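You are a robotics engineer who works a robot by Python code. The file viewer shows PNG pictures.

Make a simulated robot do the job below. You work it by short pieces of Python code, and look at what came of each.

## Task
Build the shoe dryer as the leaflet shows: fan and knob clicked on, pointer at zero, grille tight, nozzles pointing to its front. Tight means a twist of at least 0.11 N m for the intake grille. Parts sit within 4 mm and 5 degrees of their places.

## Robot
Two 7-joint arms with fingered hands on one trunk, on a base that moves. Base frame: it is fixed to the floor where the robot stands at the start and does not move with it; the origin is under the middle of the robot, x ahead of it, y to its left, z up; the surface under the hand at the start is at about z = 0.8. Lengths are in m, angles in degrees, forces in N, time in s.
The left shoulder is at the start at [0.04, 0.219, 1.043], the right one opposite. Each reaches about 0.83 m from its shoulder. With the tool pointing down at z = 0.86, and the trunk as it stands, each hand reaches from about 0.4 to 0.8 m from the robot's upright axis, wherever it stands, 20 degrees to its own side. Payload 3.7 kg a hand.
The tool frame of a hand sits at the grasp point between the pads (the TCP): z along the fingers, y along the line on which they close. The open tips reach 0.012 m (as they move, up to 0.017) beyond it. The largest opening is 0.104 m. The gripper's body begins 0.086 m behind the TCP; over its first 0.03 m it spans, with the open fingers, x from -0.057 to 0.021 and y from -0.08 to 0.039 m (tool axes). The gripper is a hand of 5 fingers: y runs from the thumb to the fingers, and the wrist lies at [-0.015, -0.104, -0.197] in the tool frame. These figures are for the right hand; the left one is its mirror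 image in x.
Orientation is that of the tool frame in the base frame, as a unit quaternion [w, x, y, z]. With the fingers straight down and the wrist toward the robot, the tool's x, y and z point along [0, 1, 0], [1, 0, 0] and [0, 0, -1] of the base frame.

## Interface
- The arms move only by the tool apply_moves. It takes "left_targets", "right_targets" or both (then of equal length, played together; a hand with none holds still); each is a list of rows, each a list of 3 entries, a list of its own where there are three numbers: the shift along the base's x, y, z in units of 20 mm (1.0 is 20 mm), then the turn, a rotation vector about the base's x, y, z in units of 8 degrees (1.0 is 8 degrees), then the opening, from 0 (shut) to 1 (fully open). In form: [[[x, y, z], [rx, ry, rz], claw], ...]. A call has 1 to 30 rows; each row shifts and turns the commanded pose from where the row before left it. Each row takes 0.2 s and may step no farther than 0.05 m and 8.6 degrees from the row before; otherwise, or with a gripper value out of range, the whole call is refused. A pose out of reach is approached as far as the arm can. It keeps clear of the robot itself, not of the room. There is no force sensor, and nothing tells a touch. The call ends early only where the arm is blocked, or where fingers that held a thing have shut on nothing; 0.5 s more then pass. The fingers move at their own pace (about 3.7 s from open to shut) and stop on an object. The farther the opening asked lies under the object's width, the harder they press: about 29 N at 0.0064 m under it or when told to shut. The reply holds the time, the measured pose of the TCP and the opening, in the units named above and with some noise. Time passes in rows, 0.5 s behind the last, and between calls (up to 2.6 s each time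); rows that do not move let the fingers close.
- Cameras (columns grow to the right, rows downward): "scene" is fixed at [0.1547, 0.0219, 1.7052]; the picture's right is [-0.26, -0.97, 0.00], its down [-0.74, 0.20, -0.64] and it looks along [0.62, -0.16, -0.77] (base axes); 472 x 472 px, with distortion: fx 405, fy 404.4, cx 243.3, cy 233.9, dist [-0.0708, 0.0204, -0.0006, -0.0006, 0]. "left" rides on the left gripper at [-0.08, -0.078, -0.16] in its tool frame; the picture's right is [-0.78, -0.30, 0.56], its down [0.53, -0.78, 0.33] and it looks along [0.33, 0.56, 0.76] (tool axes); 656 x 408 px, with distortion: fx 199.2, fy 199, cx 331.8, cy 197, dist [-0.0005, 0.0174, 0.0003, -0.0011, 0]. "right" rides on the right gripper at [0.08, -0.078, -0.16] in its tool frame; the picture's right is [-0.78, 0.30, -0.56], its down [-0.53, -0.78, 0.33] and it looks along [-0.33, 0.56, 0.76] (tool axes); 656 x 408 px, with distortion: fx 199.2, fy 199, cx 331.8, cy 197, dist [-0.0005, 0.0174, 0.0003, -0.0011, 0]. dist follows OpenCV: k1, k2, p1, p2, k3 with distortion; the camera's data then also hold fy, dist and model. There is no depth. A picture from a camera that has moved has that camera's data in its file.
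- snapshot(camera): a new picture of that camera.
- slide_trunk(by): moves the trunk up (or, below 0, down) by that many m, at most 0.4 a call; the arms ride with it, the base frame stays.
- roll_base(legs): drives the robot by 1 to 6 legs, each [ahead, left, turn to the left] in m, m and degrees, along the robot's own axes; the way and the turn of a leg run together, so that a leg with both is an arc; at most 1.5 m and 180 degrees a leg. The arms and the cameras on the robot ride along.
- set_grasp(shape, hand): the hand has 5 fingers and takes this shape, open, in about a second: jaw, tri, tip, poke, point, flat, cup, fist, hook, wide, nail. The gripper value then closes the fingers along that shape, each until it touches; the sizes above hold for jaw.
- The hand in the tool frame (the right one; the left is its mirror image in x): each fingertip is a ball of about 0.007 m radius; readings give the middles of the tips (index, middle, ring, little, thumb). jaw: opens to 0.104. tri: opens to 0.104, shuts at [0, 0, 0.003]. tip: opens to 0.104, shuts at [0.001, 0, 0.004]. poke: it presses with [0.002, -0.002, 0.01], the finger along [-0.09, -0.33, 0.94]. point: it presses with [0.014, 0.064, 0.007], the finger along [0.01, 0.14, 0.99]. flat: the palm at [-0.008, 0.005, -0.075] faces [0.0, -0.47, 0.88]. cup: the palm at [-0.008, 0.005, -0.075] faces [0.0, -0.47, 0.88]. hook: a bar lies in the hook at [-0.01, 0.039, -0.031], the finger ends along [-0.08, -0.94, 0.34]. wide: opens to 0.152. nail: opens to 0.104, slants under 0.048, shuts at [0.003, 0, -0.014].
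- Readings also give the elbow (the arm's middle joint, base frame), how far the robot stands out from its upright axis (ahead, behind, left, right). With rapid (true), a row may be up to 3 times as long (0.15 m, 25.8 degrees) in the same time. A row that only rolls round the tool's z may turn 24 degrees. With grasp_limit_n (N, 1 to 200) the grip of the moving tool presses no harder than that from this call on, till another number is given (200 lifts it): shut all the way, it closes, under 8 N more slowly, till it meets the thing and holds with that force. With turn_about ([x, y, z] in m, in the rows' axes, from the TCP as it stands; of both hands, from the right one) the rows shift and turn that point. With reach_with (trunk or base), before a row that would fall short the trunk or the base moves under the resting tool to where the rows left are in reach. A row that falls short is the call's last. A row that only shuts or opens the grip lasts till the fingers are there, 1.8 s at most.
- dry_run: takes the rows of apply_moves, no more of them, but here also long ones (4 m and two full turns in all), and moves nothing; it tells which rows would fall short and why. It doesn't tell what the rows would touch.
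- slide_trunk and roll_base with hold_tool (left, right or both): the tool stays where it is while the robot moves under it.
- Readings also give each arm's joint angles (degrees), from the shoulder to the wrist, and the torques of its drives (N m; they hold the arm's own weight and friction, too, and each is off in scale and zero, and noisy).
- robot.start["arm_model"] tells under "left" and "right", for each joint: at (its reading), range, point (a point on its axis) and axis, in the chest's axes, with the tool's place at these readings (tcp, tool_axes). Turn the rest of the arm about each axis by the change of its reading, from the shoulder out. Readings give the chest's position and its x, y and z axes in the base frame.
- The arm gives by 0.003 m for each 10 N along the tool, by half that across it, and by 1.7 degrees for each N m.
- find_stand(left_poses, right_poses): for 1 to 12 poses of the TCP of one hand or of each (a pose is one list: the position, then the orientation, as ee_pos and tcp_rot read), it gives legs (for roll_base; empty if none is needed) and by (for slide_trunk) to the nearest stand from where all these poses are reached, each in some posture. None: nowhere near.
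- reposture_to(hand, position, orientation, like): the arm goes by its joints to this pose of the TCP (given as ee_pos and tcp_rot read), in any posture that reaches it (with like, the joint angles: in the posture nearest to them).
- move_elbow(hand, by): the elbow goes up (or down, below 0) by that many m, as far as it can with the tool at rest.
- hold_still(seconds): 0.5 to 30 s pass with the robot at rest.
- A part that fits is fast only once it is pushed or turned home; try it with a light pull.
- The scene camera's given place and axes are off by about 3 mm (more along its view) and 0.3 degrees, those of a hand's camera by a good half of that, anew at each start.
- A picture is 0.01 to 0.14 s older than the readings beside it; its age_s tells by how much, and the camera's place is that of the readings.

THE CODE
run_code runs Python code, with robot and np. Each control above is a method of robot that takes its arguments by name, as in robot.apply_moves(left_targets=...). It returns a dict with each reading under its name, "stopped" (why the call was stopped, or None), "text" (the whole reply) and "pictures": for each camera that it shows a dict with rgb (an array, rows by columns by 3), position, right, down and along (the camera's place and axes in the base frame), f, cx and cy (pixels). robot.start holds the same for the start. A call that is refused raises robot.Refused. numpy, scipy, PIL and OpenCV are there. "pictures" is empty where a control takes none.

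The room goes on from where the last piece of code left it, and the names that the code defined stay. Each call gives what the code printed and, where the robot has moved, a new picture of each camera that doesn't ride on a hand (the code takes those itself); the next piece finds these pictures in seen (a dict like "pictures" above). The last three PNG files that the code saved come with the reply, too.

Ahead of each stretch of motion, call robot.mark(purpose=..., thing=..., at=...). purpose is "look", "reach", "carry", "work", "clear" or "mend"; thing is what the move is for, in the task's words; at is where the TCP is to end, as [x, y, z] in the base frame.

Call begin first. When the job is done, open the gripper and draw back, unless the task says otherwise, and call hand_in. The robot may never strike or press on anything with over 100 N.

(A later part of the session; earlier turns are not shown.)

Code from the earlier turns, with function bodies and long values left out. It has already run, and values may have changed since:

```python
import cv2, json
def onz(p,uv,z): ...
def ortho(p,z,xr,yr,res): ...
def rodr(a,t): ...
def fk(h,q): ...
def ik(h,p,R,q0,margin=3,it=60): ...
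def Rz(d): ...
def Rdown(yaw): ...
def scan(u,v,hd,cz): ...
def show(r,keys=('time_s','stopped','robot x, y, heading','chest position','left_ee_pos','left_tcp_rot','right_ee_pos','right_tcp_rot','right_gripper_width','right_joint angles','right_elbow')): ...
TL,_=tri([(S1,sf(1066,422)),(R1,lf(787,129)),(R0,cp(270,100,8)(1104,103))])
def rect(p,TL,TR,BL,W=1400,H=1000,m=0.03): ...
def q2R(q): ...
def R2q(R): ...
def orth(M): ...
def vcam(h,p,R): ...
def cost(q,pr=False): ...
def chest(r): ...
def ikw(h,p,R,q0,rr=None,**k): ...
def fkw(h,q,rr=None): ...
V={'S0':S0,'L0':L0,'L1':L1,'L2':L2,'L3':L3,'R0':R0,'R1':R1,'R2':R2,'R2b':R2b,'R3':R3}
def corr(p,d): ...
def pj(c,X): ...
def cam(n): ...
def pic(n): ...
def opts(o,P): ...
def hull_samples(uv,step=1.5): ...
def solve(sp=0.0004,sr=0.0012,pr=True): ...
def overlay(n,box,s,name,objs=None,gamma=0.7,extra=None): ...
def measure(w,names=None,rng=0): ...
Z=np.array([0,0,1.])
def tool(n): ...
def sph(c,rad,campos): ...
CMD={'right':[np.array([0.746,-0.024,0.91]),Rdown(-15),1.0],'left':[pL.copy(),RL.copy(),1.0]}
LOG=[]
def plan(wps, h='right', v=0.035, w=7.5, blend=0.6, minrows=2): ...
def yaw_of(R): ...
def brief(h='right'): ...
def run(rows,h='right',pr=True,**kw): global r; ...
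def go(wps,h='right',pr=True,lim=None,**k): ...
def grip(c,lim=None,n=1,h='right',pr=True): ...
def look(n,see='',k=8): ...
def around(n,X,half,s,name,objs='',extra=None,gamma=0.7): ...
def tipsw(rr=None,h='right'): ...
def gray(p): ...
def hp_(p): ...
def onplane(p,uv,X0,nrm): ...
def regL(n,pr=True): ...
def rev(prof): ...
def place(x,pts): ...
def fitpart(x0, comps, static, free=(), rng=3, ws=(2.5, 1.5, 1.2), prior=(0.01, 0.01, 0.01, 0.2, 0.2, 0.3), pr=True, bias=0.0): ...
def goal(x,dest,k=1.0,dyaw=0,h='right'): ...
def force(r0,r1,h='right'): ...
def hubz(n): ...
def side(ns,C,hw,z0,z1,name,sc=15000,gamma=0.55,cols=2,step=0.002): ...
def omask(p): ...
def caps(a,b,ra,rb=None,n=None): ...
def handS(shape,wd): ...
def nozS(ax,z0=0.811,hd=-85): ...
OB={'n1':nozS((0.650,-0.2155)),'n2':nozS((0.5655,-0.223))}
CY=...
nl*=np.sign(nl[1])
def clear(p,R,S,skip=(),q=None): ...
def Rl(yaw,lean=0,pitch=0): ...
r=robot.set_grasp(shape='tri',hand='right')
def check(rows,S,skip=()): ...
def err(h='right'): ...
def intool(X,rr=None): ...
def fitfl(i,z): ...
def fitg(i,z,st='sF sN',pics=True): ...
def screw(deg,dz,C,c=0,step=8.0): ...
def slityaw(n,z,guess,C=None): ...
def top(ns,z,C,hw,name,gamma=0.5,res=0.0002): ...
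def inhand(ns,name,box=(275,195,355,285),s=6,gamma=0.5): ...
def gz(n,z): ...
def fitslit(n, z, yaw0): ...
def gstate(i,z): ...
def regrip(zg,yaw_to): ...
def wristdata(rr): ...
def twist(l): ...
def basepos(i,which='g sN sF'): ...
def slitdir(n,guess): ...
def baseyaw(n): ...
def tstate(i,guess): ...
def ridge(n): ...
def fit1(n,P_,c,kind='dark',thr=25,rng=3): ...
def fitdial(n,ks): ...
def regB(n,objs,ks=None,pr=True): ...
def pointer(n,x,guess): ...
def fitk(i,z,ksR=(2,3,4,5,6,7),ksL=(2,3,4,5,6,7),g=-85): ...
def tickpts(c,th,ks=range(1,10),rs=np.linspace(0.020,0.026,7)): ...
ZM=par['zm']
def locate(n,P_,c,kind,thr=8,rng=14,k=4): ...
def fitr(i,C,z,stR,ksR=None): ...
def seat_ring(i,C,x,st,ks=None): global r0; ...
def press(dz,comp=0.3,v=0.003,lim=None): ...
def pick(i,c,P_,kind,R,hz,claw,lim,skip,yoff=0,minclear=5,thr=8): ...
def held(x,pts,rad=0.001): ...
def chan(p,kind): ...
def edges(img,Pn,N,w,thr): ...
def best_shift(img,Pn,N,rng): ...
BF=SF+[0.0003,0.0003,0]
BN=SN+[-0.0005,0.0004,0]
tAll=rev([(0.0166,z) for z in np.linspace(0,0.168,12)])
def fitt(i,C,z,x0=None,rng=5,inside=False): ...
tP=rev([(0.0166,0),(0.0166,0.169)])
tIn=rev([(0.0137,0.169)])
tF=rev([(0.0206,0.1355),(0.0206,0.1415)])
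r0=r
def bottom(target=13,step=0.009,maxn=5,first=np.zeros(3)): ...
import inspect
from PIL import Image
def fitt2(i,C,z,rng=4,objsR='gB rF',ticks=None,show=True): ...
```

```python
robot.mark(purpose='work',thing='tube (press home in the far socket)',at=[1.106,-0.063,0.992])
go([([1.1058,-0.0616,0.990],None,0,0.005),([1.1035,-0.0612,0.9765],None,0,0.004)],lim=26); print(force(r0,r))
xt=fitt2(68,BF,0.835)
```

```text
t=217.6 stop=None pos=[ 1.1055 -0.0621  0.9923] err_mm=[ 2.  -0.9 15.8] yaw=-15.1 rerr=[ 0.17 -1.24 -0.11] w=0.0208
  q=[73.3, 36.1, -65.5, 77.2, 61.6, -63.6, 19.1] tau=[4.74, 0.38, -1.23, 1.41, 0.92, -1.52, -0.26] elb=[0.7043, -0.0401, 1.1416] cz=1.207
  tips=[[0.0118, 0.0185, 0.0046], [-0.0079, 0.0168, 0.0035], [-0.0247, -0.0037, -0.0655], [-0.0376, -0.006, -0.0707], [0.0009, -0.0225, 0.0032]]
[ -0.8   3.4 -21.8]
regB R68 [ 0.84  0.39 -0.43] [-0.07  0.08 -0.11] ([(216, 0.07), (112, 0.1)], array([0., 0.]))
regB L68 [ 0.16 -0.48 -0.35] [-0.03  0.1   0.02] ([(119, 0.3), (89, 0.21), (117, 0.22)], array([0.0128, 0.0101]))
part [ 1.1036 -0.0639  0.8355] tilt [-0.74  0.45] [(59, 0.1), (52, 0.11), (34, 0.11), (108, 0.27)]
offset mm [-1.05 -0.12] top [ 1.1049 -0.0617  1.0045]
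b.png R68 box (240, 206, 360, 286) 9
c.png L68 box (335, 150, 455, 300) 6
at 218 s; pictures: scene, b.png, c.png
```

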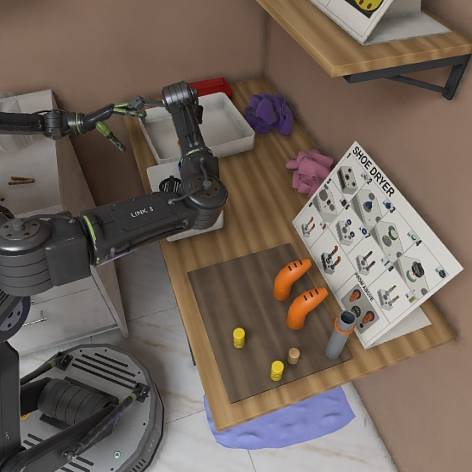

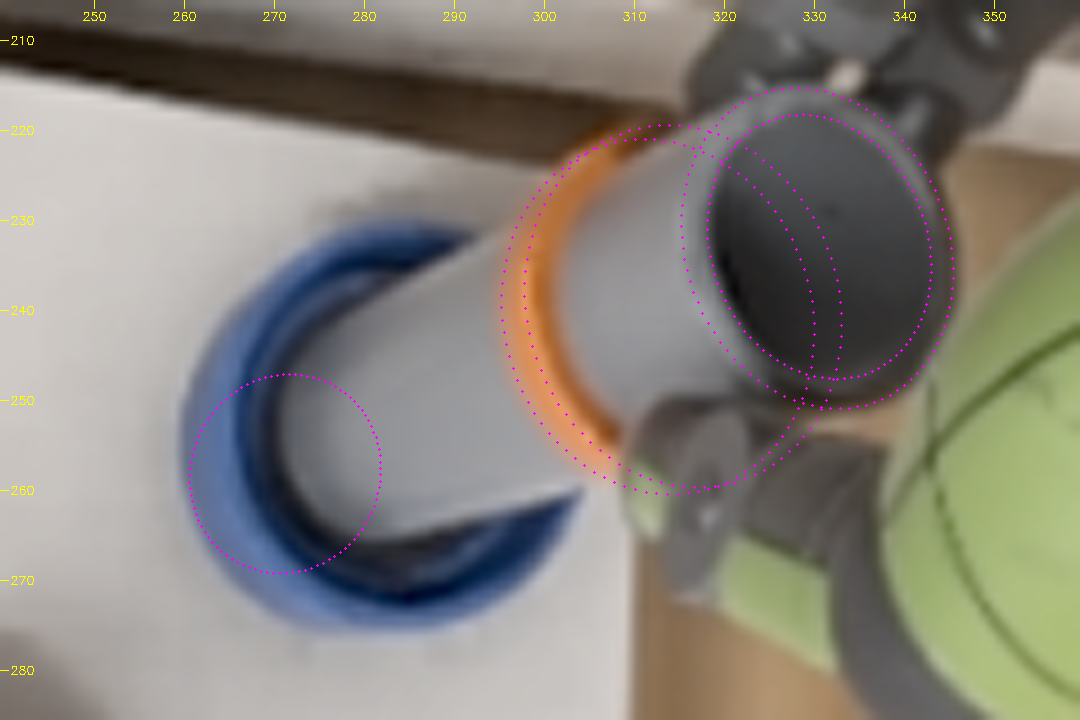

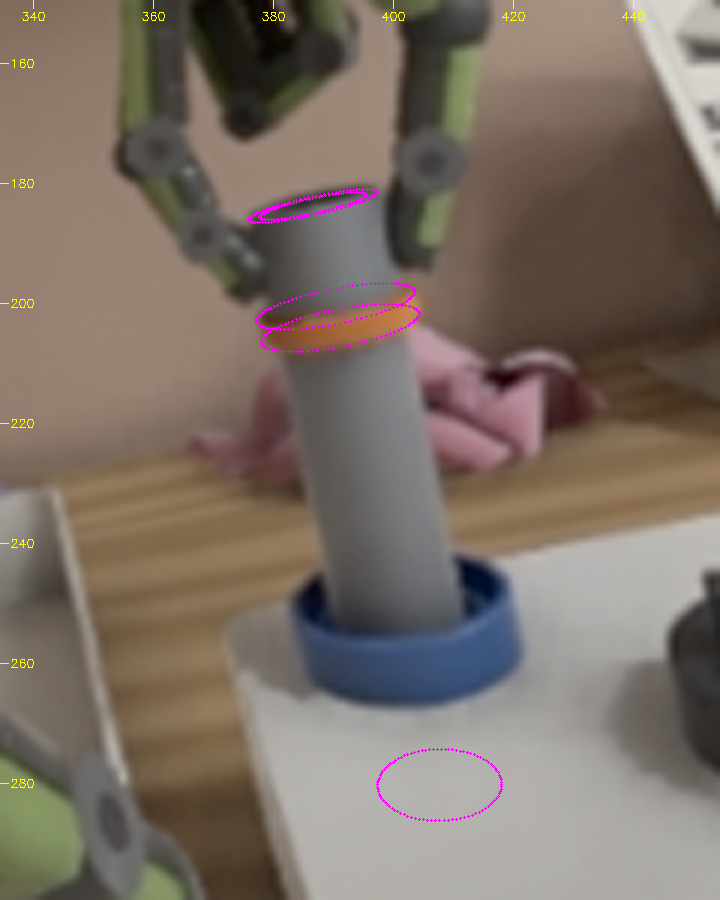

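```python
CY['TF']=(BF[0],BF[1],0.017,1.005); CY['peg1']=(0.476,-0.186,0.013,0.846)
c=np.array([*CY['t2'][:2],0.])
sv=list(CMD['right'])
CMD['right']=[np.array([1.1055,-0.0616,0.990]),sv[1],0.5]
for yw in (-70,-80):
    wps=[([1.1055,-0.0616,1.035],None,0.5,0.02),([0.76,-0.14,1.06],Rl(-45),0.5,0.045),(c+[0.015,0.01,1.025],Rl(yw),0.5,0.04),(c+[0,0,1.0],Rl(yw),0.5,0.015)]
    rows=plan(wps); check(rows,handS('tri',0.052)); print(robot.dry_run(right_targets=rows[:30])['text'][:300])
    rows=plan(wps+[(c+[0,0,0.967],Rl(yw),0.5,0.015)]); check(rows,handS('tri',0.052),('t2','t2f','TF'))
CMD['right']=sv
```

```text
clearance ('TF', 8) end ('t2', 16) rows 22 q [ 70. 119. -85.  87.  97. -41.   5.] 0.0
every row is in reach
right fingertips at the last pose, as now bent (base frame): [[0.483, -0.296, 0.984], [0.465, -0.302, 0.984], [0.442, -0.288, 1.054], [0.43, -0.29, 1.059], [0.46, -0.262, 0.985]]
clearance ('gB', 79) end ('n2', 82) rows 24 q [ 70. 117. -91.  87.  97. -35.   6.] 0.0
clearance ('TF', 8) end ('t2', 16) rows 22 q [ 67. 119. -83.  91.  86. -41.  25.] 0.0
every row is in reach
right fingertips at the last pose, as now bent (base frame): [[0.481, -0.299, 0.984], [0.462, -0.301, 0.984], [0.441, -0.283, 1.054], [0.429, -0.283, 1.059], [0.464, -0.261, 0.985]]
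clearance ('gB', 79) end ('n2', 87) rows 24 q [ 67. 117. -89.  90.  84. -36.  28.] 0.0
at 218 s; pictures: scene
```

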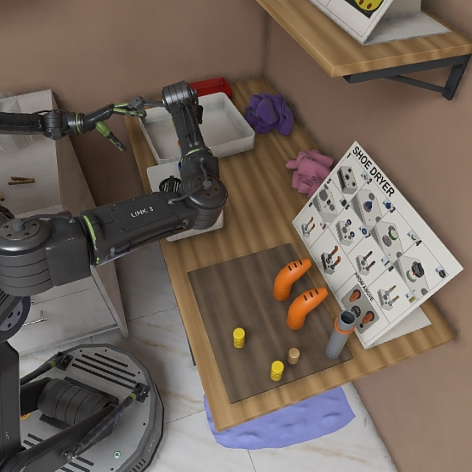

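```python
robot.mark(purpose='clear',thing='tube (far socket)',at=[1.1055,-0.0616,1.035])
go([([1.1055,-0.0618,0.9895],None,0,0.006)],pr=False)
grip(0.5)
robot.mark(purpose='reach',thing='second tube',at=[float(c[0]),float(c[1]),0.967])
wps=[([1.1055,-0.0616,1.035],None,0.5,0.02),([0.76,-0.14,1.06],Rl(-45),0.5,0.045),(c+[0.015,0.01,1.025],Rl(-70),0.5,0.04),(c+[0,0,1.0],Rl(-70),0.5,0.015)]
if r['right_gripper_width']>0.046: go(wps)
x=locate('R69',tIn,c,'dark'); around('R69',x[:3]+[0,0,0.15],60,7,'a.png','',[place(x,q) for q in (tIn,tF,tP)])
look('L69'); around('L69',BF*[1,1,0]+[0,0,0.93],(60,75),6,'c.png','',[place(xt,q) for q in (tIn,tF,tP)])
```

```text
t=220.2 stop=None pos=[ 1.1054 -0.0628  0.9911] err_mm=[-0.1 -1.   1.6] yaw=-15.0 rerr=[ 0.41 -0.04  0.05] w=0.0521
  q=[73.6, 35.9, -65.5, 77.0, 62.1, -64.7, 18.9] tau=[17.26, 1.02, 8.03, 2.91, -0.29, 0.7, -0.17] elb=[0.7065, -0.0414, 1.1382] cz=1.2069
  tips=[[0.0096, 0.0331, 0.0043], [-0.0092, 0.0327, 0.0038], [-0.0254, -0.0069, -0.058], [-0.0372, -0.0081, -0.0641], [0.0002, -0.0341, 0.0036]]
t=225.8 stop=None pos=[ 0.4693 -0.2839  1.002 ] err_mm=[-0.1 -1.9  2. ] yaw=-70.0 rerr=[0.09 0.13 0.04] w=0.0521
  q=[72.4, 118.7, -84.9, 87.7, 95.1, -43.1, 6.0] tau=[-0.65, 4.17, 9.14, -0.36, -0.21, 0.68, -0.13] elb=[0.32, 0.0839, 1.2498] cz=1.2067
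  tips=[[0.0096, 0.0331, 0.0043], [-0.0092, 0.0327, 0.0038], [-0.0251, -0.0071, -0.0556], [-0.0366, -0.008, -0.0622], [0.0002, -0.0341, 0.0036]]
part [ 0.4694 -0.2809  0.8113] tilt [ 0. -0.] [(78, 0.22)]
a.png R69 box (245, 184, 365, 304) 7
c.png L69 box (336, 153, 456, 303) 6
at 226 s; pictures: scene, a.png, c.png
```

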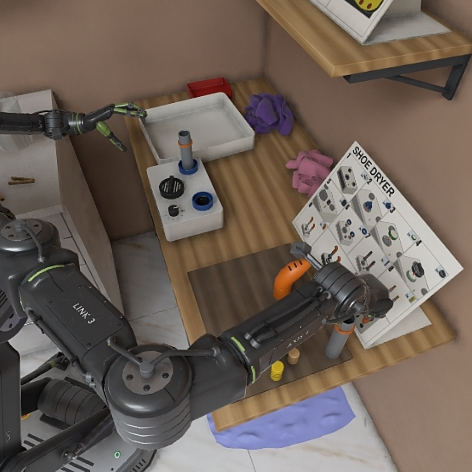

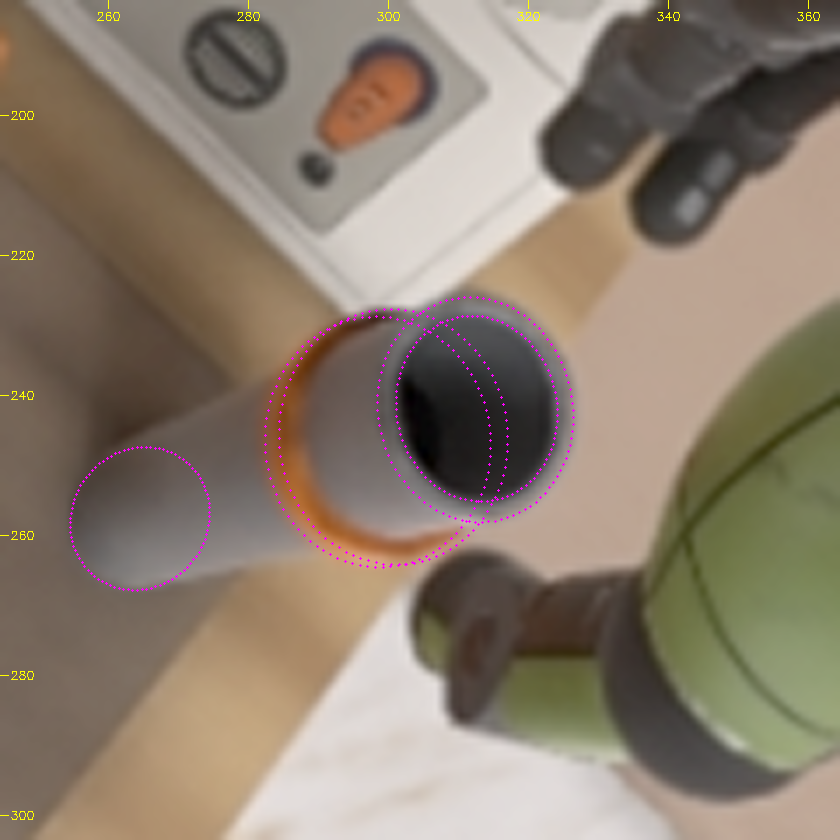

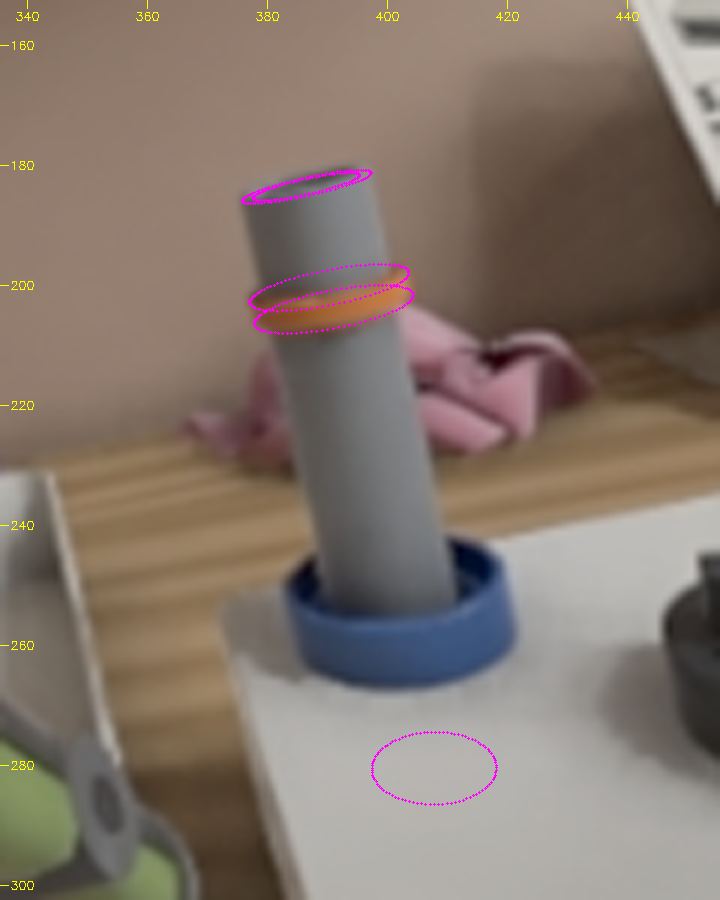

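```python
x=pick(70,c,tIn,'dark',Rl(-70),0.152,0.5,16,('t2',),yoff=-0.001,minclear=2)
look('R70c'); 
x=fitpart(np.r_[c[:2],ZM,0,0],[('R70c',tIn,'dark',8),('R70c',tF,'orange',8),('R70c',tP,'any',8,lambda P,N:P[:,0]<292)],{},rng=4,prior=(0.01,0.01,0.002,0.1,0.1))
around('R70c',x[:3]+[0,0,0.12],60,7,'b.png','',[place(x,q) for q in (tIn,tF,tP)])
Image.fromarray(np.clip(V['R70c']['rgb'],0,255).astype(np.uint8)).resize((1968,1224),Image.LANCZOS).save('c.png')
```

```text
part [ 0.4694 -0.2809  0.8113] tilt [ 0. -0.] [(78, 0.25)]
a.png R70a box (246, 184, 366, 304) 7
clearance ('t2f', 10) end ('t2f', 10) rows 6 q [ 73. 117. -92.  87.  95. -37.   6.] 0.0
t=227.1 stop=None pos=[ 0.4692 -0.2833  0.9699] err_mm=[-0.6 -2.2  2.9] yaw=-70.0 rerr=[0.09 0.13 0.04] w=0.0521
  q=[72.6, 117.7, -90.9, 87.7, 94.7, -37.3, 6.7] tau=[-0.56, 3.94, 8.51, -0.49, -0.2, 0.8, -0.11] elb=[0.3245, 0.0791, 1.2467] cz=1.2067
  tips=[[0.0096, 0.0331, 0.0043], [-0.0092, 0.0327, 0.0038], [-0.0251, -0.0071, -0.0556], [-0.0366, -0.008, -0.0622], [0.0002, -0.0341, 0.0036]]
part [ 0.4687 -0.2801  0.8112] tilt [ 0. -0.] [(87, 0.34)]
in tool [ 0.0007 -0.0032  0.0067]
a.png R70b box (261, 178, 381, 298) 7
t=229.0 stop=None pos=[ 0.4688 -0.2834  0.9694] err_mm=[-1.  -2.3  2.4] yaw=-70.0 rerr=[0.09 0.13 0.04] w=0.0249
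  q=[72.6, 117.7, -91.0, 87.6, 94.8, -37.2, 6.6] tau=[-0.11, 4.1, 8.74, -0.71, -0.07, 0.76, -0.15] elb=[0.3245, 0.0791, 1.2467] cz=1.2067
  tips=[[0.0091, 0.0175, 0.0039], [-0.0091, 0.0179, 0.0038], [-0.0255, -0.0072, -0.0609], [-0.0357, -0.0072, -0.0669], [0.0002, -0.0228, 0.0023]]
part [ 0.4698 -0.281   0.8116] tilt [-0.63 -0.7 ] [(82, 0.26), (41, 0.19), (53, 0.13)]
b.png R70c box (247, 181, 367, 301) 7
at 229 s; pictures: scene, a.png, b.png, c.png
```

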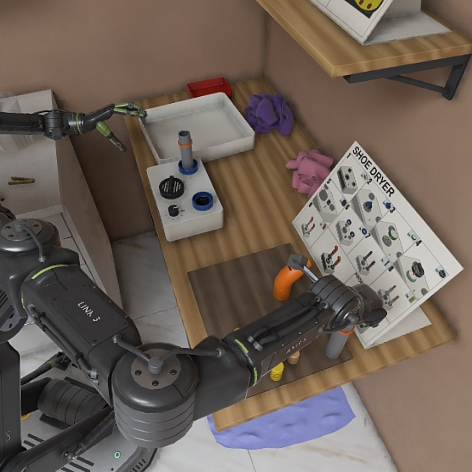

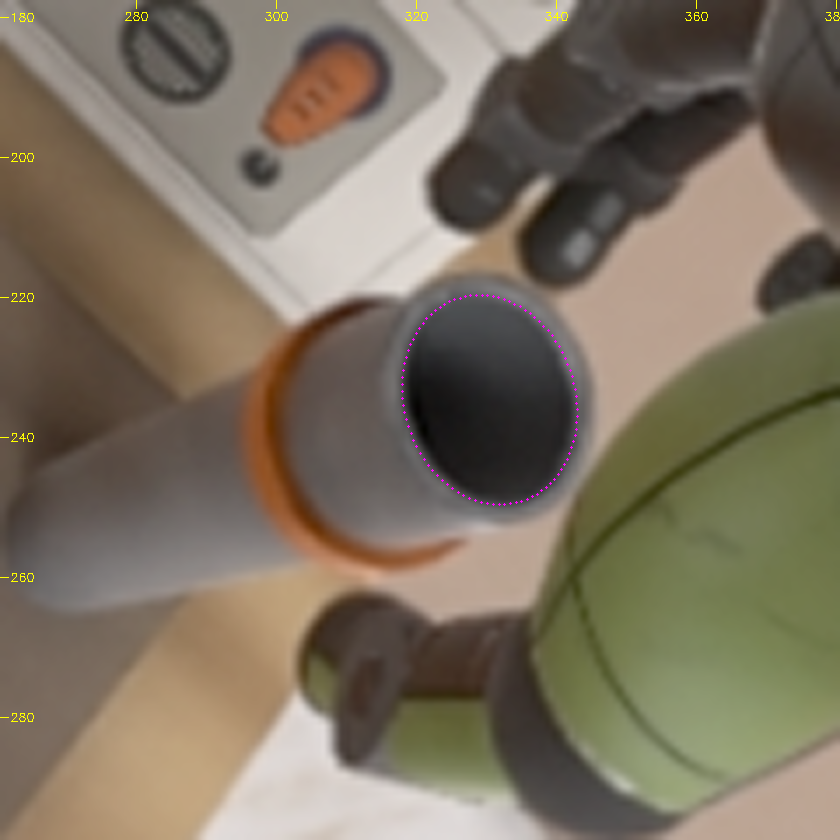

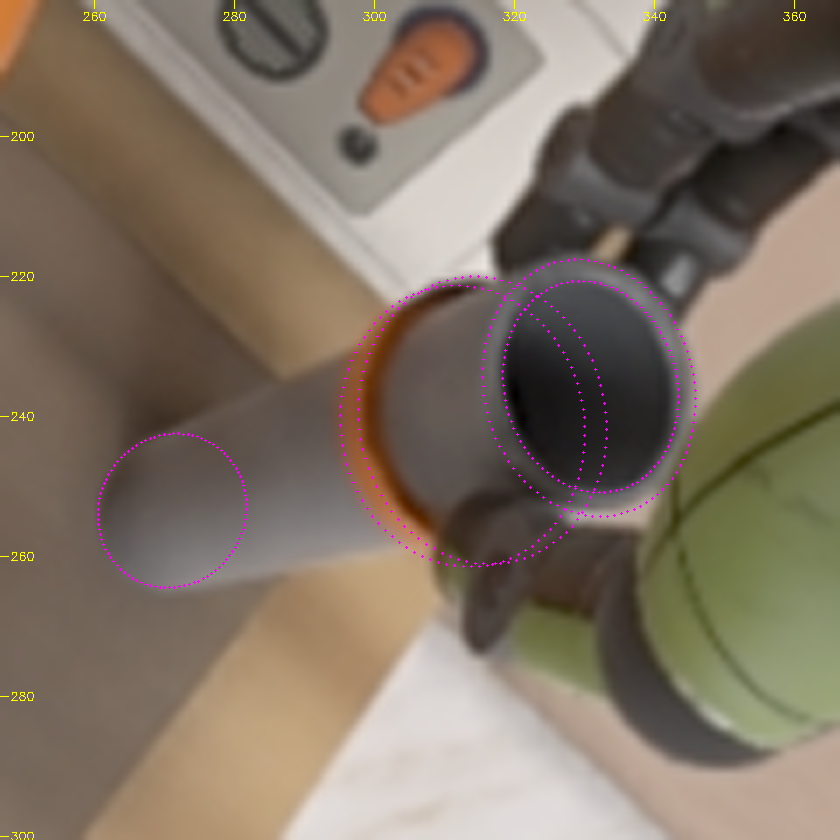

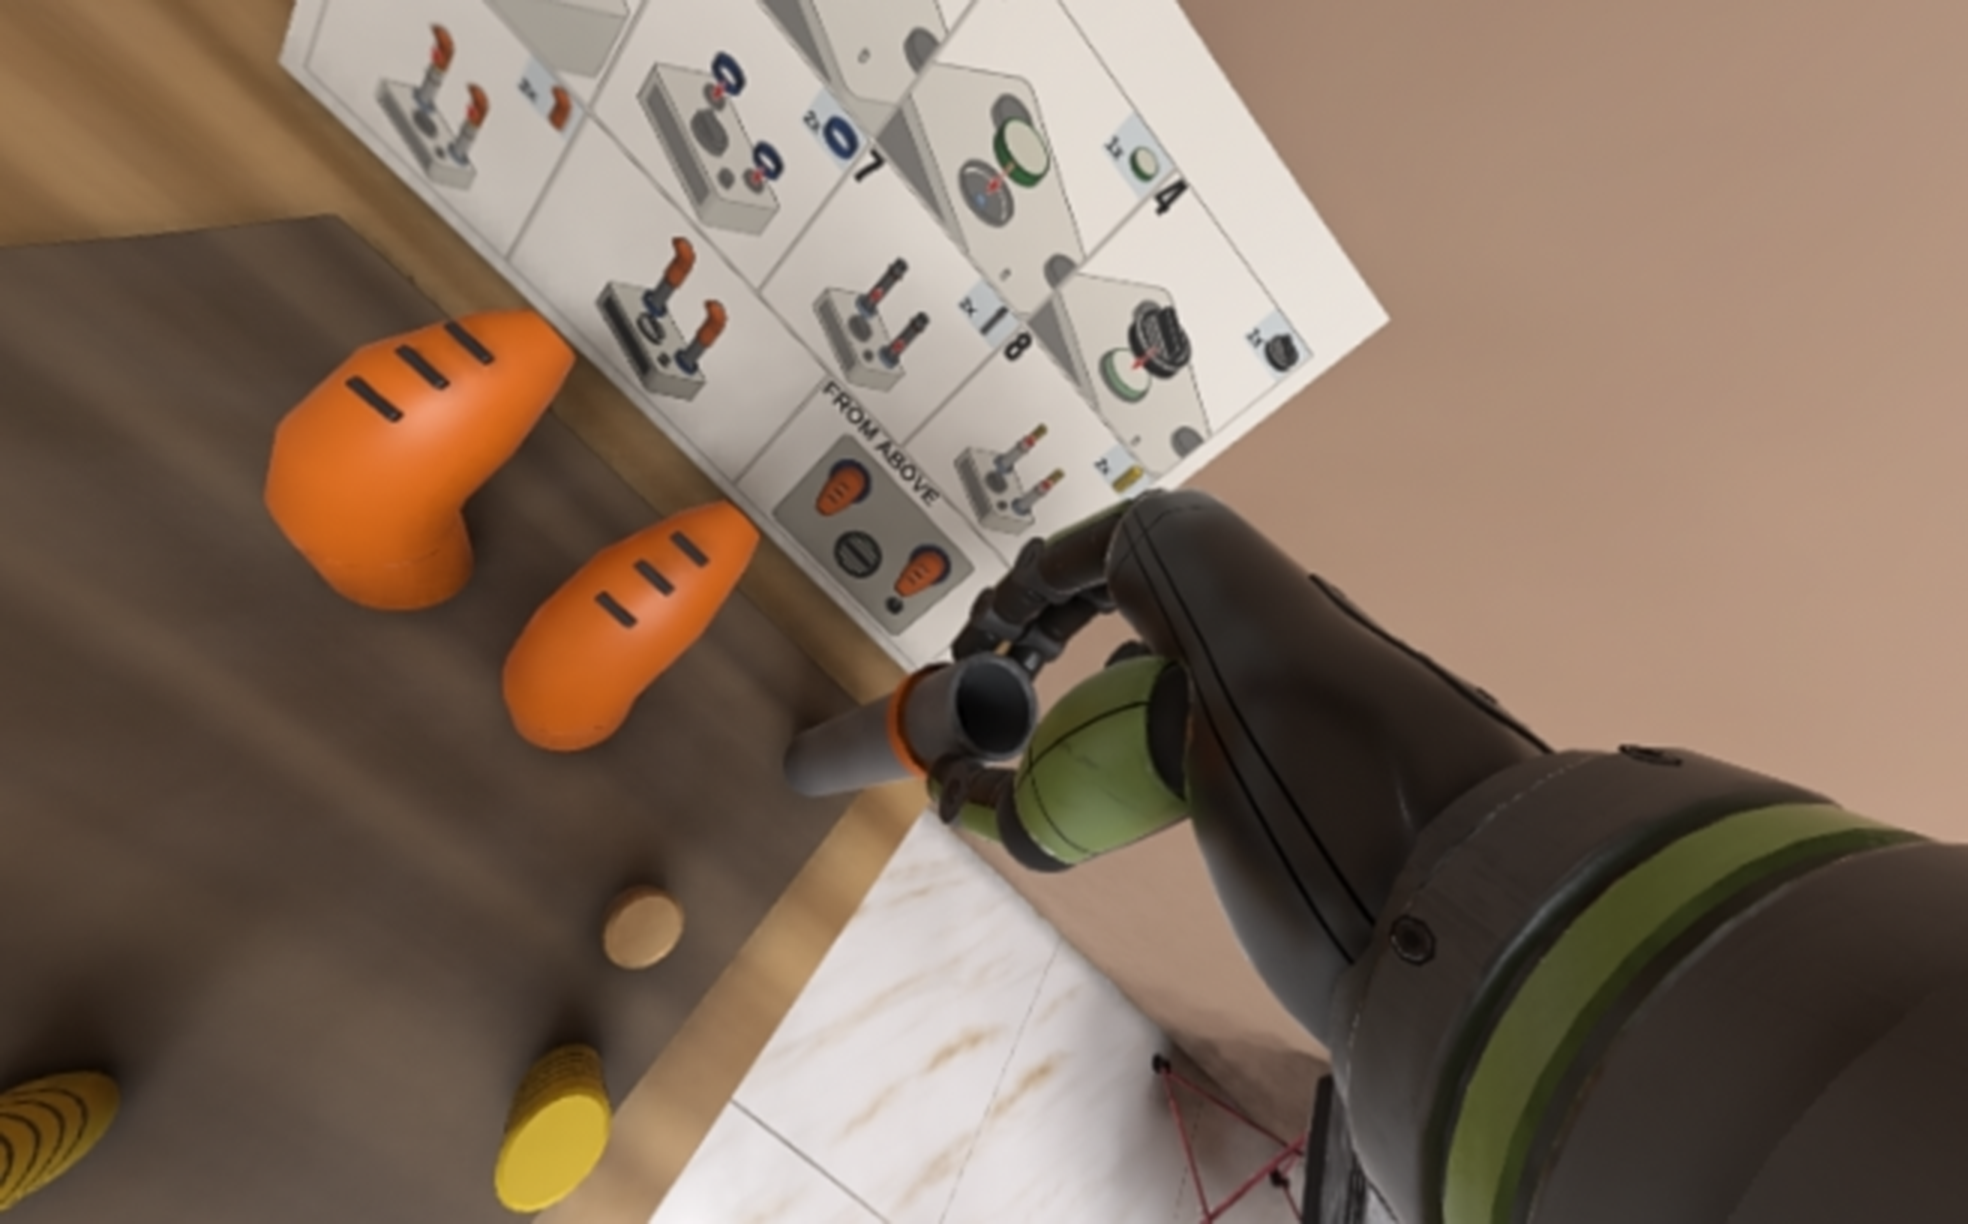

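```python
CY.pop('t2'); OB.pop('t2f'); CY['peg2']=(0.4696,-0.2815,0.013,0.846)
S=np.r_[handS('tri',0.03),held(x,tAll)]
pg,Rg=goal(np.r_[x[:3]-err(),x[3:]],BN*[1,1,0]+[0,0,0.903],k=0.7,dyaw=40)
pg=pg-np.array([0,-0.0017,0.002])
p0=CMD['right'][0]
wps=[(p0+[-0.0003,0.0005,0.055],None,0,0.012),([0.51,-0.18,1.085],Rl(-66),0,0.03),([0.72,-0.12,1.09],Rl(-50),0,0.04),(pg+[-0.012,-0.002,0.018],Rg,0,0.035),(pg,Rg,0,0.012)]
rows=plan(wps); m=check(rows,S,('peg2',)); ok=robot.dry_run(right_targets=rows[:30])['text'].startswith('every'); print(ok,pg)
if ok and m>=5:
    robot.mark(purpose='carry',thing='second tube into the near socket',at=[float(BN[0]),float(BN[1]),0.993])
    run(rows); x=fitt(71,BN,0.903)
```

```text
clearance ('rN', 6) end ('rN', 6) rows 25 q [ 64.  56. -45. 107.  59. -86.  35.] 0.0
True [ 0.9512 -0.0782  1.0588]
t=234.3 stop=None pos=[ 0.9502 -0.0795  1.0619] err_mm=[-1.  -1.3  3.1] yaw=-30.2 rerr=[-0.01  0.01 -0.15] w=0.0243
  q=[66.5, 57.7, -48.9, 107.8, 61.0, -84.6, 36.3] tau=[12.5, 2.74, 8.41, 2.18, -0.74, 0.74, -0.13] elb=[0.5833, -0.0623, 1.1466] cz=1.2087
  tips=[[0.0089, 0.0188, 0.0041], [-0.0091, 0.0179, 0.0038], [-0.0249, -0.0049, -0.066], [-0.0375, -0.0055, -0.0707], [0.0, -0.0221, 0.0035]]
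regB R71 [0.55 0.01 0.27] [-0.    0.15  0.06] ([(156, 0.11), (86, 0.19), (96, 0.29)], array([ 0.0047, -0.0285]))
regB L71 [-0.05 -0.37 -0.17] [-0.06  0.05  0.03] ([(120, 0.2), (89, 0.3), (90, 0.29)], array([0.0121, 0.0005]))
part [ 0.9497 -0.0781  0.9016] tilt [ 0.4  -0.41] [(69, 0.2), (48, 0.2), (82, 0.38), (224, 0.46), (62, 0.48)]
offset mm [ 1.11 -0.74]
b.png R71 box (238, 204, 358, 284) 9
c.png L71 box (434, 101, 554, 251) 6
at 234 s; pictures: scene, b.png, c.png
```

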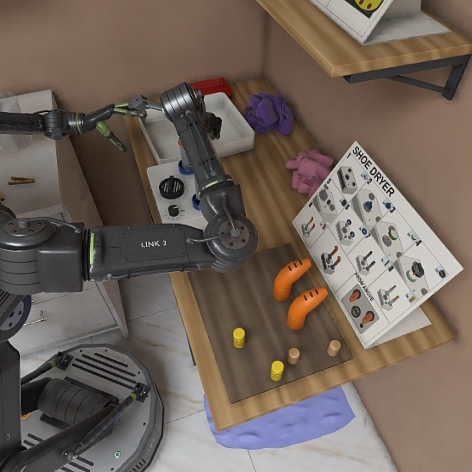

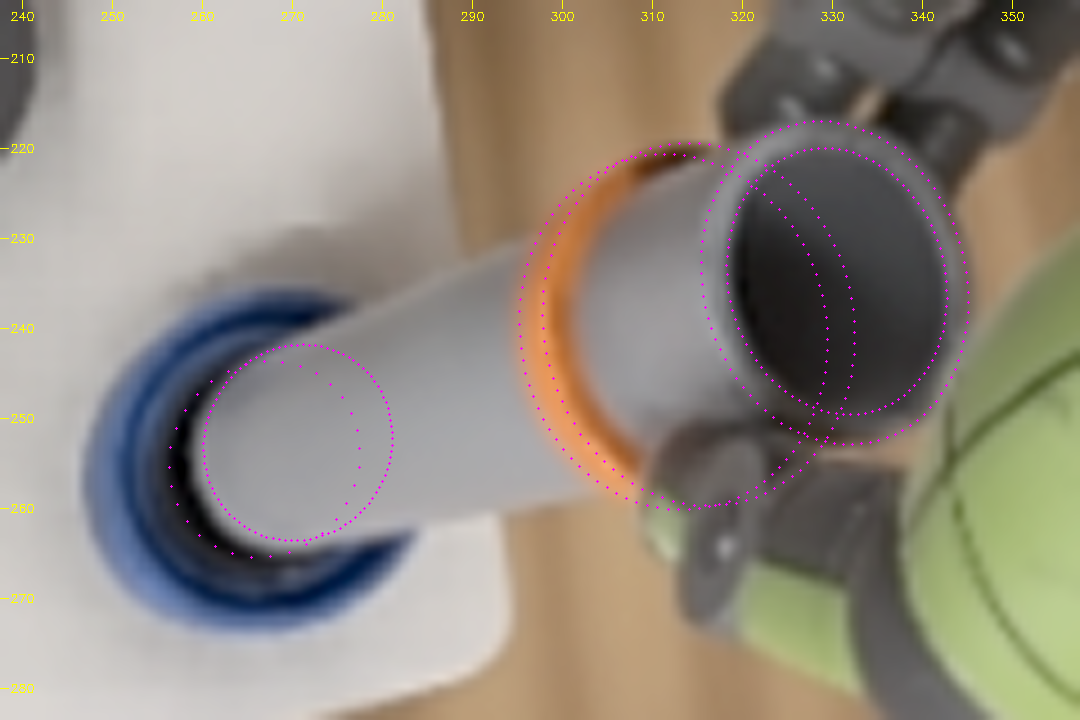

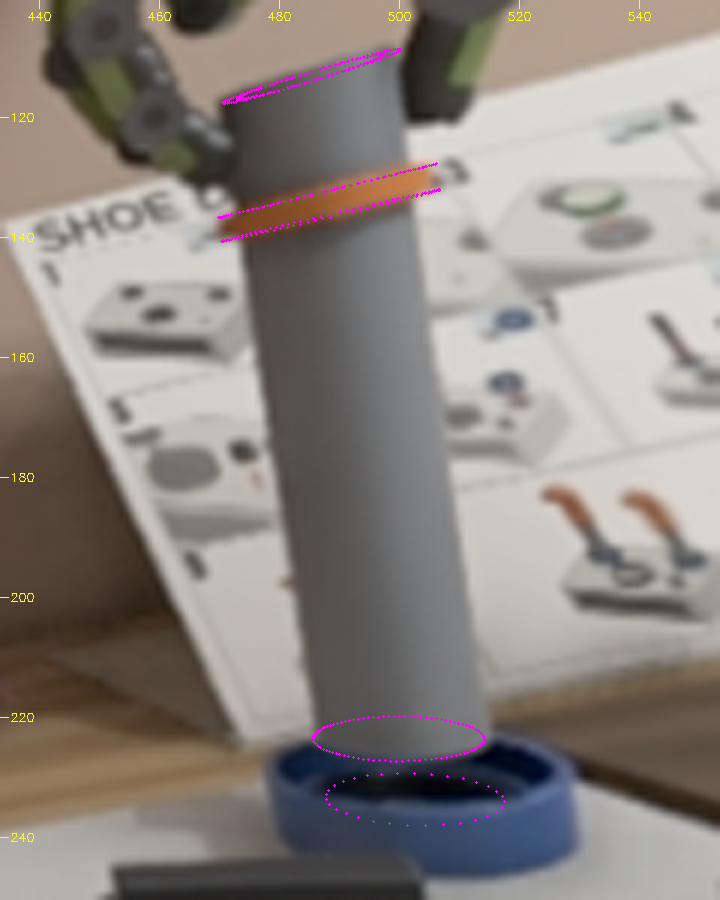

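```python
x=fitt(71,BN,0.903,x0=x+[-0.0008,0.0005,0,0.003,0.005],rng=0)
if np.hypot(*(x[:2]-BN[:2]))<0.002:
    r0=dict(r)
    p1,R1=goal(x,BN*[1,1,0]+[0,0,0.892],k=0.8); p2=p1+[0,0,-0.014]
    go([(p1,R1,0,0.005),(p2,R1,0,0.004)]); print(force(r0,r))
    if err()[2]<0.0045 and force(r0,r)[2]>-3:
        go([(p2+[0,0,-0.036],None,0,0.009),(p2+[0,0,-0.0485],None,0,0.005)]); print(force(r0,r))
    xn=fitt2(72,BN,0.835,objsR='gB rN',ticks=(3,4,5,6,7))
```

```text
regB R71 [0.55 0.01 0.27] [-0.    0.15  0.06] ([(156, 0.1), (86, 0.19), (96, 0.3)], array([ 0.0054, -0.0278]))
regB L71 [-0.05 -0.37 -0.18] [-0.06  0.05  0.03] ([(120, 0.2), (89, 0.3), (90, 0.25)], array([0.0125, 0.0004]))
part [ 0.9501 -0.0775  0.9015] tilt [ 0.63 -0.5 ] [(65, 0.15), (48, 0.28), (82, 0.35), (228, 0.39), (68, 0.54)]
offset mm [ 1.5  -0.16]
b.png R71 box (238, 204, 358, 284) 9
c.png L71 box (434, 101, 554, 251) 6
t=236.0 stop=None pos=[ 0.9516 -0.0779  1.0378] err_mm=[ 0.8 -1.3  2.6] yaw=-30.3 rerr=[ 0.23 -0.15 -0.25] w=0.0243
  q=[63.4, 58.2, -49.8, 108.8, 58.7, -81.8, 37.1] tau=[12.46, 3.23, 8.51, 2.24, -0.74, 0.66, -0.15] elb=[0.5758, -0.0596, 1.1409] cz=1.2087
  tips=[[0.0089, 0.0188, 0.0041], [-0.0091, 0.0179, 0.0038], [-0.0249, -0.0049, -0.066], [-0.0375, -0.0055, -0.0707], [0.0, -0.0221, 0.0035]]
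[-0.7  0.   0.4]
t=238.2 stop=None pos=[ 0.9504 -0.0776  0.9946] err_mm=[-0.4 -1.   7.9] yaw=-30.3 rerr=[ 0.04 -0.52 -0.25] w=0.0242
  q=[57.7, 58.6, -51.2, 108.8, 54.2, -75.9, 38.4] tau=[9.35, 2.57, 4.92, 1.26, -0.11, -0.13, -0.23] elb=[0.5689, -0.0547, 1.1231] cz=1.2075
  tips=[[0.0098, 0.0185, 0.0039], [-0.0091, 0.0179, 0.0038], [-0.0249, -0.0049, -0.066], [-0.0375, -0.0055, -0.0707], [-0.001, -0.0219, 0.0022]]
[-1.2  0.7 -7.7]
regB R72 [0.46 0.08 0.02] [-0.09  0.12  0.12] ([(197, 0.11), (108, 0.15)], array([-0.0217, -0.0354]))
regB L72 [-0.15 -0.35 -0.27] [-0.07  0.05  0.03] ([(120, 0.21), (89, 0.29), (89, 0.3)], array([0.0185, 0.0046]))
part [ 0.9493 -0.0778  0.8349] tilt [0.35 0.21] [(68, 0.12), (50, 0.2), (48, 0.21), (129, 0.23)]
offset mm [ 0.7  -0.39] top [ 0.9499 -0.0788  1.0039]
b.png R72 box (238, 206, 358, 286) 9
c.png L72 box (437, 128, 557, 278) 6
at 238 s; pictures: scene, b.png, c.png
```

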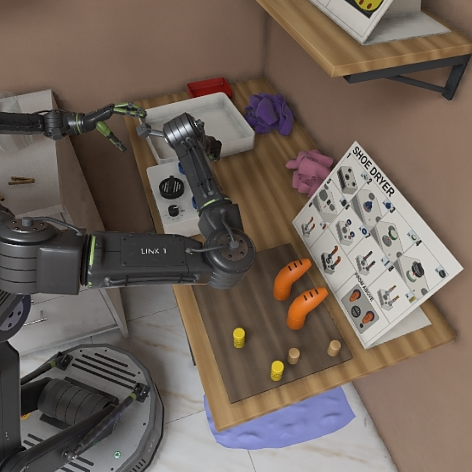

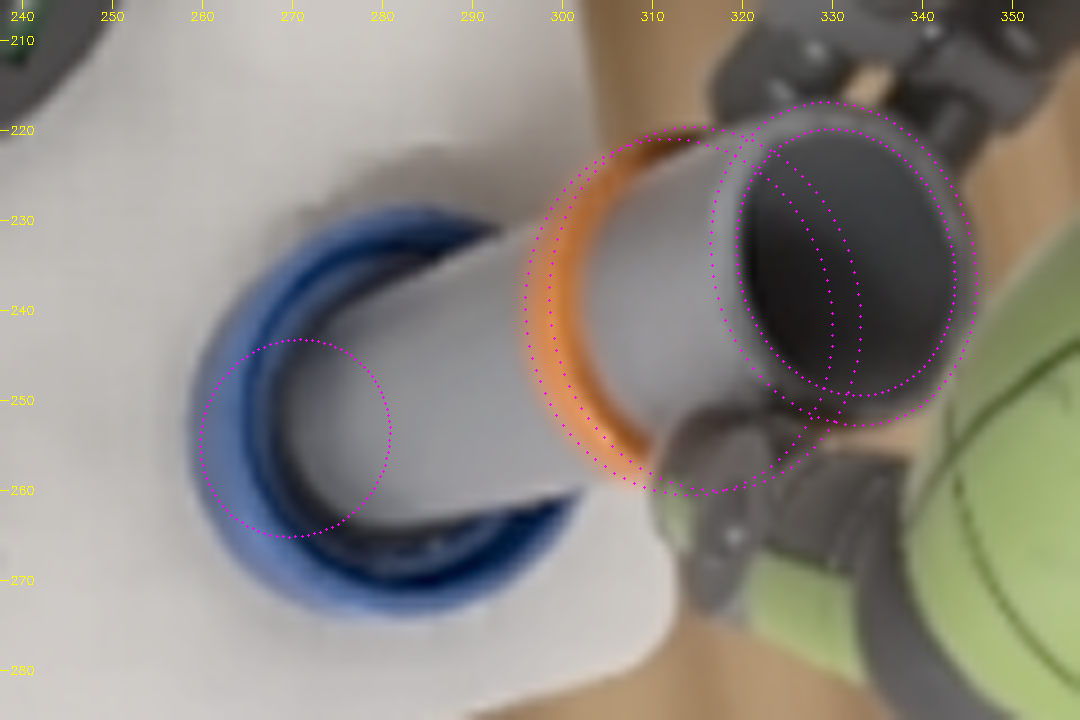

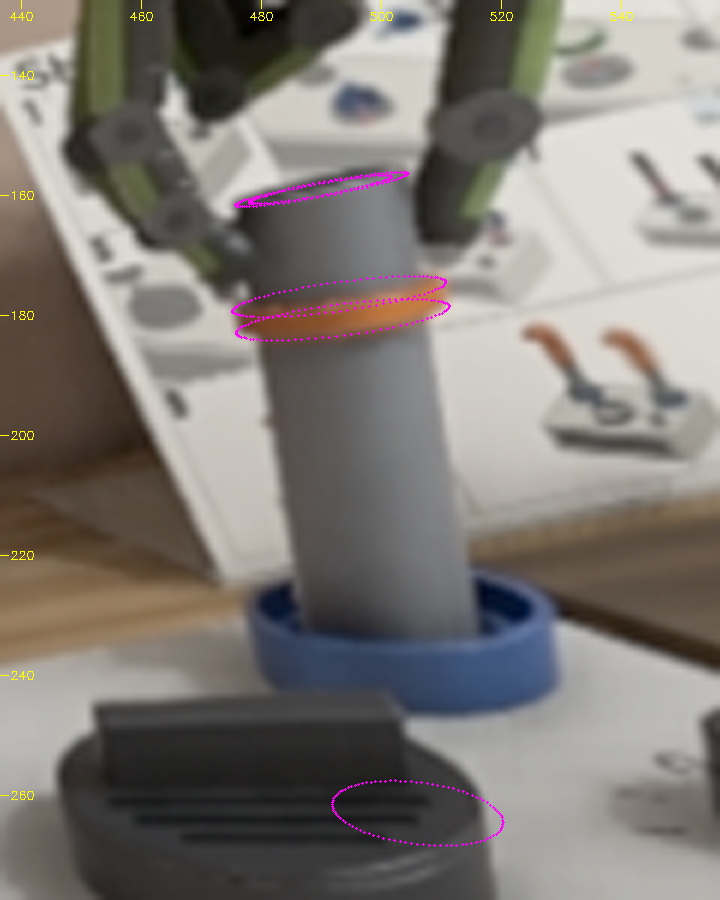

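```python
print([k for k in V if k[0]=='R'])
print(TL,nl)
def onplane(n,uv):
    C=cam(n); a=onz(C,uv,0.0) if False else None
```

```text
['R0', 'R1', 'R2', 'R2b', 'R3', 'R4', 'R5', 'R6', 'R7', 'R8', 'R9', 'R10', 'R11', 'R12', 'R13', 'R14', 'R15', 'R16', 'R17', 'R18', 'R19', 'R20', 'R21', 'R22', 'R23', 'R24', 'R25', 'R26', 'R27', 'R28', 'R29', 'R30', 'R31', 'R32', 'R33', 'R34', 'R35', 'R36', 'R37', 'R38', 'R39', 'R40', 'R41', 'R42', 'R43', 'R44', 'R45', 'R46', 'R47', 'R48', 'R49a', 'R49b', 'R49c', 'R50', 'R51', 'R52', 'R53', 'R54', 'R55a', 'R55b', 'R56', 'R57', 'R58', 'R59', 'R60a', 'R60b', 'R61', 'R62', 'R63', 'R64', 'R65', 'R66', 'R67', 'R68', 'R69', 'R70a', 'R70b', 'R70c', 'R71', 'R72']
[ 0.8913 -0.473   1.0652] [-0.0676  0.8662  0.4951]
at 238 s; pictures: none, as the robot has not moved
```

```python
e1=np.cross(Z,nl); e1/=np.linalg.norm(e1); e2=np.cross(e1,nl); 
if e2[2]>0: e2=-e2
print(e1,e2)
def leaf(n,a0,a1,b0,b1,sc):
    a,b=np.meshgrid(np.linspace(a0,a1,int((a1-a0)*sc)),np.linspace(b0,b1,int((b1-b0)*sc)))
    uv=pj(cam(n),TL+a.reshape(-1,1)*e1+b.reshape(-1,1)*e2).astype(np.float32)
    return cv2.remap(V[n]['rgb'],uv[:,0].reshape(a.shape),uv[:,1].reshape(a.shape),cv2.INTER_CUBIC)
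def bestviews(a,b):
    o=[]
    for n in V:
        try:
            X=TL+a*e1+b*e2; C=cam(n)
            if ((X-C[0])@C[1].T)[2]<0.02: continue
            u=pj(C,np.array([X,X+0.001*e1,X+0.001*e2]))
            if 25<u[0,0]<V[n]['rgb'].shape[1]-25 and 25<u[0,1]<V[n]['rgb'].shape[0]-25: o.append((round(float(np.sqrt(abs(np.linalg.det(u[1:]-u[0])))),2),n))
        except Exception as e: pass
    return sorted(o)[::-1][:8]
b8=bestviews(0.38,0.16); b9=bestviews(0.055,0.25); print(b8,b9)
Image.fromarray(np.hstack([leaf(n,0.32,0.44,0.10,0.22,4500) for _,n in b8[:3]])).save('a.png')
Image.fromarray(np.hstack([leaf(n,0.0,0.12,0.19,0.31,4500) for _,n in b9[:3]])).save('b.png')
```

```text
[-0.997  -0.0778  0.    ] [-0.0385  0.4936 -0.8688]
[(0.79, 'R49c'), (0.79, 'R49b'), (0.76, 'R17'), (0.72, 'R16'), (0.71, 'R15'), (0.7, 'R55b'), (0.7, 'R49a'), (0.7, 'R19')] [(0.86, 'R19'), (0.86, 'R18'), (0.81, 'R70b'), (0.77, 'R16'), (0.76, 'R15'), (0.75, 'R58'), (0.75, 'R17'), (0.74, 'R38')]
at 238 s; pictures: a.png, b.png
```

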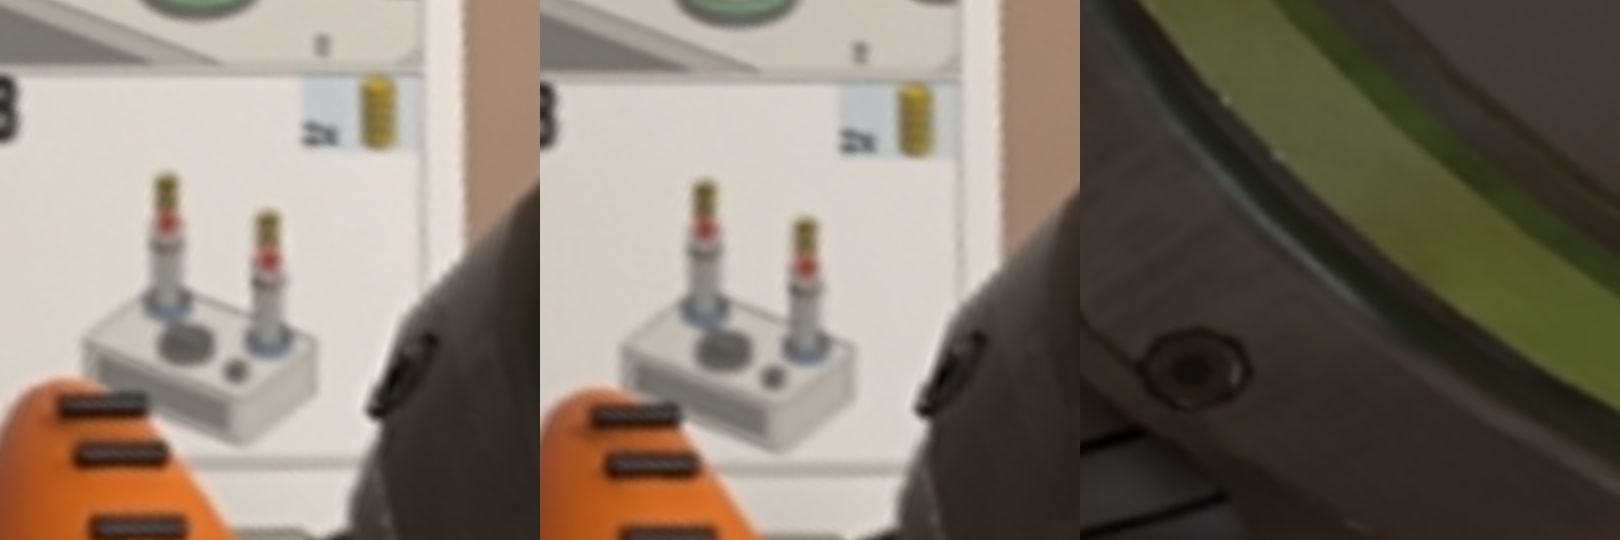

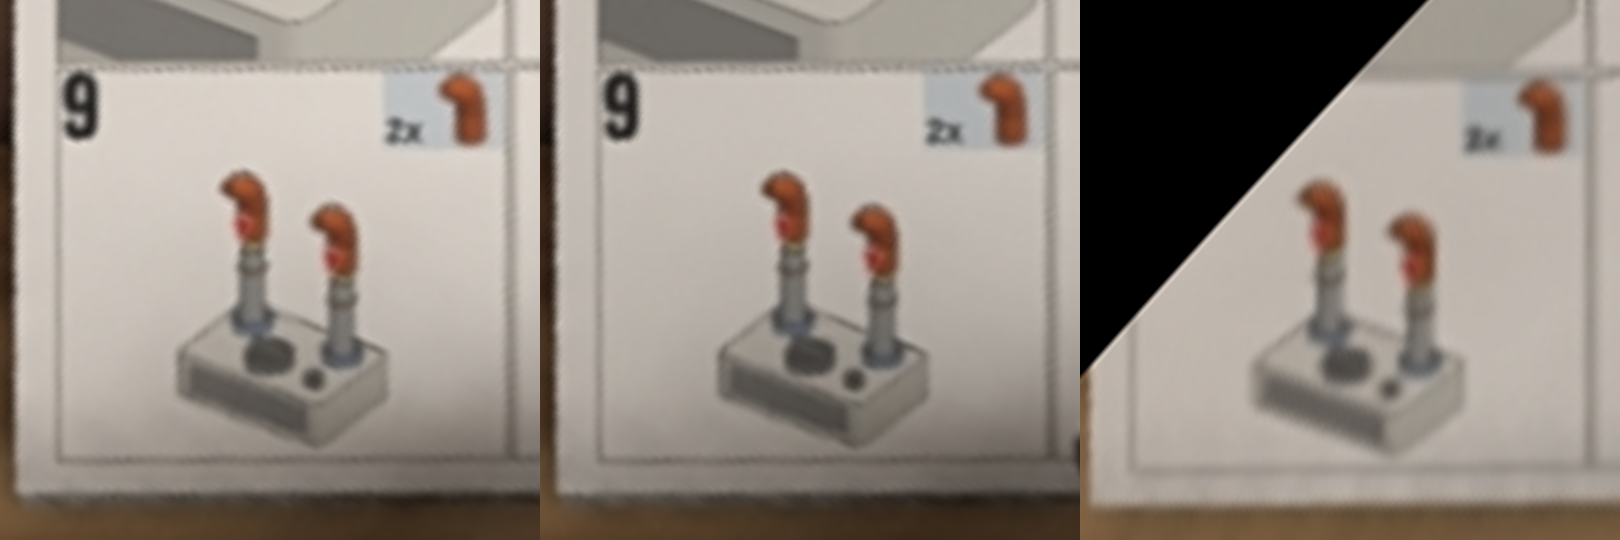

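```python
CY['TN']=(BN[0]+0.001,BN[1]-0.0005,0.017,1.005)
sv=list(CMD['right']); print(sv[0])
CMD['right']=[sv[0]+[0,0,0.003],sv[1],0.5]; p0=CMD['right'][0]
for key in('y1','y2'):
  c=np.array([*CY[key][:2],0.])
  for yw in (-45,-60,-75):
    wps=[(p0+[0,0,0.04],None,0.5,0.02),(p0+[-0.07,-0.01,0.04],Rl(-34),0.45,0.035),(c+[0.07,-0.012,0.925],Rl(yw+3),0.42,0.042),(c+[0.004,0,0.905],Rl(yw),0.42,0.03),(c+[0,0,0.89],Rl(yw),0.42,0.012)]
    rows=plan(wps); print(key,yw); check(rows,handS('tri',0.05),('TN',)); print(robot.dry_run(right_targets=rows[:30])['text'].split('\n')[0][:300])
    rows=plan(wps+[(c+[0,0,0.858],Rl(yw),0.42,0.015)]); check(rows,handS('tri',0.044),(key,'TN'))
CMD['right']=sv
```

```text
[ 0.9508 -0.0766  0.9867]
y1 -45
clearance ('y1', 21) end ('y1', 21) rows 17 q [  55.  128. -106.  126.   35.   -7.   54.] 0.0
every row is in reach
clearance ('y2', 57) end ('y2', 57) rows 19 q [  65.  125. -116.  123.   31.   -9.   53.] 0.0001
y1 -60
clearance ('y1', 21) end ('y1', 21) rows 17 q [  56.  128. -107.  131.   15.  -21.   85.] 0.0
every row is in reach
clearance ('y2', 56) end ('y2', 56) rows 19 q [  64.  124. -116.  128.    9.  -23.   87.] 0.0001
y1 -75
clearance ('y1', 21) end ('y1', 21) rows 17 q [  48.  124. -102.  135.    8.  -35.  108.] 0.0
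every row is in reach
clearance ('y2', 50) end ('y2', 50) rows 19 q [  52.  119. -110.  132.    2.  -37.  112.] 0.0
y2 -45
clearance ('y2', 21) end ('y2', 21) rows 19 q [  77.  133. -113.  103.  123.  -25.  -46.] 0.0
every row is in reach
clearance ('peg1', 6) end ('peg1', 6) rows 21 q [  82.  131. -119.  101.  122.  -23.  -48.] 0.0
y2 -60
clearance ('y2', 21) end ('y2', 21) rows 19 q [  47.  128. -107.  110.   56.    4.   45.] 0.0
every row is in reach
clearance ('peg1', 9) end ('peg1', 9) rows 21 q [  59.  125. -115.  107.   54.    0.   42.] 0.0001
y2 -75
clearance ('y2', 21) end ('y2', 21) rows 19 q [  58.  130. -109.  115.   32.  -14.   77.] 0.0
every row is in reach
clearance ('peg1', 8) end ('peg1', 8) rows 21 q [  67.  128. -117.  112.   27.  -16.   78.] 0.0
at 238 s; pictures: scene
```

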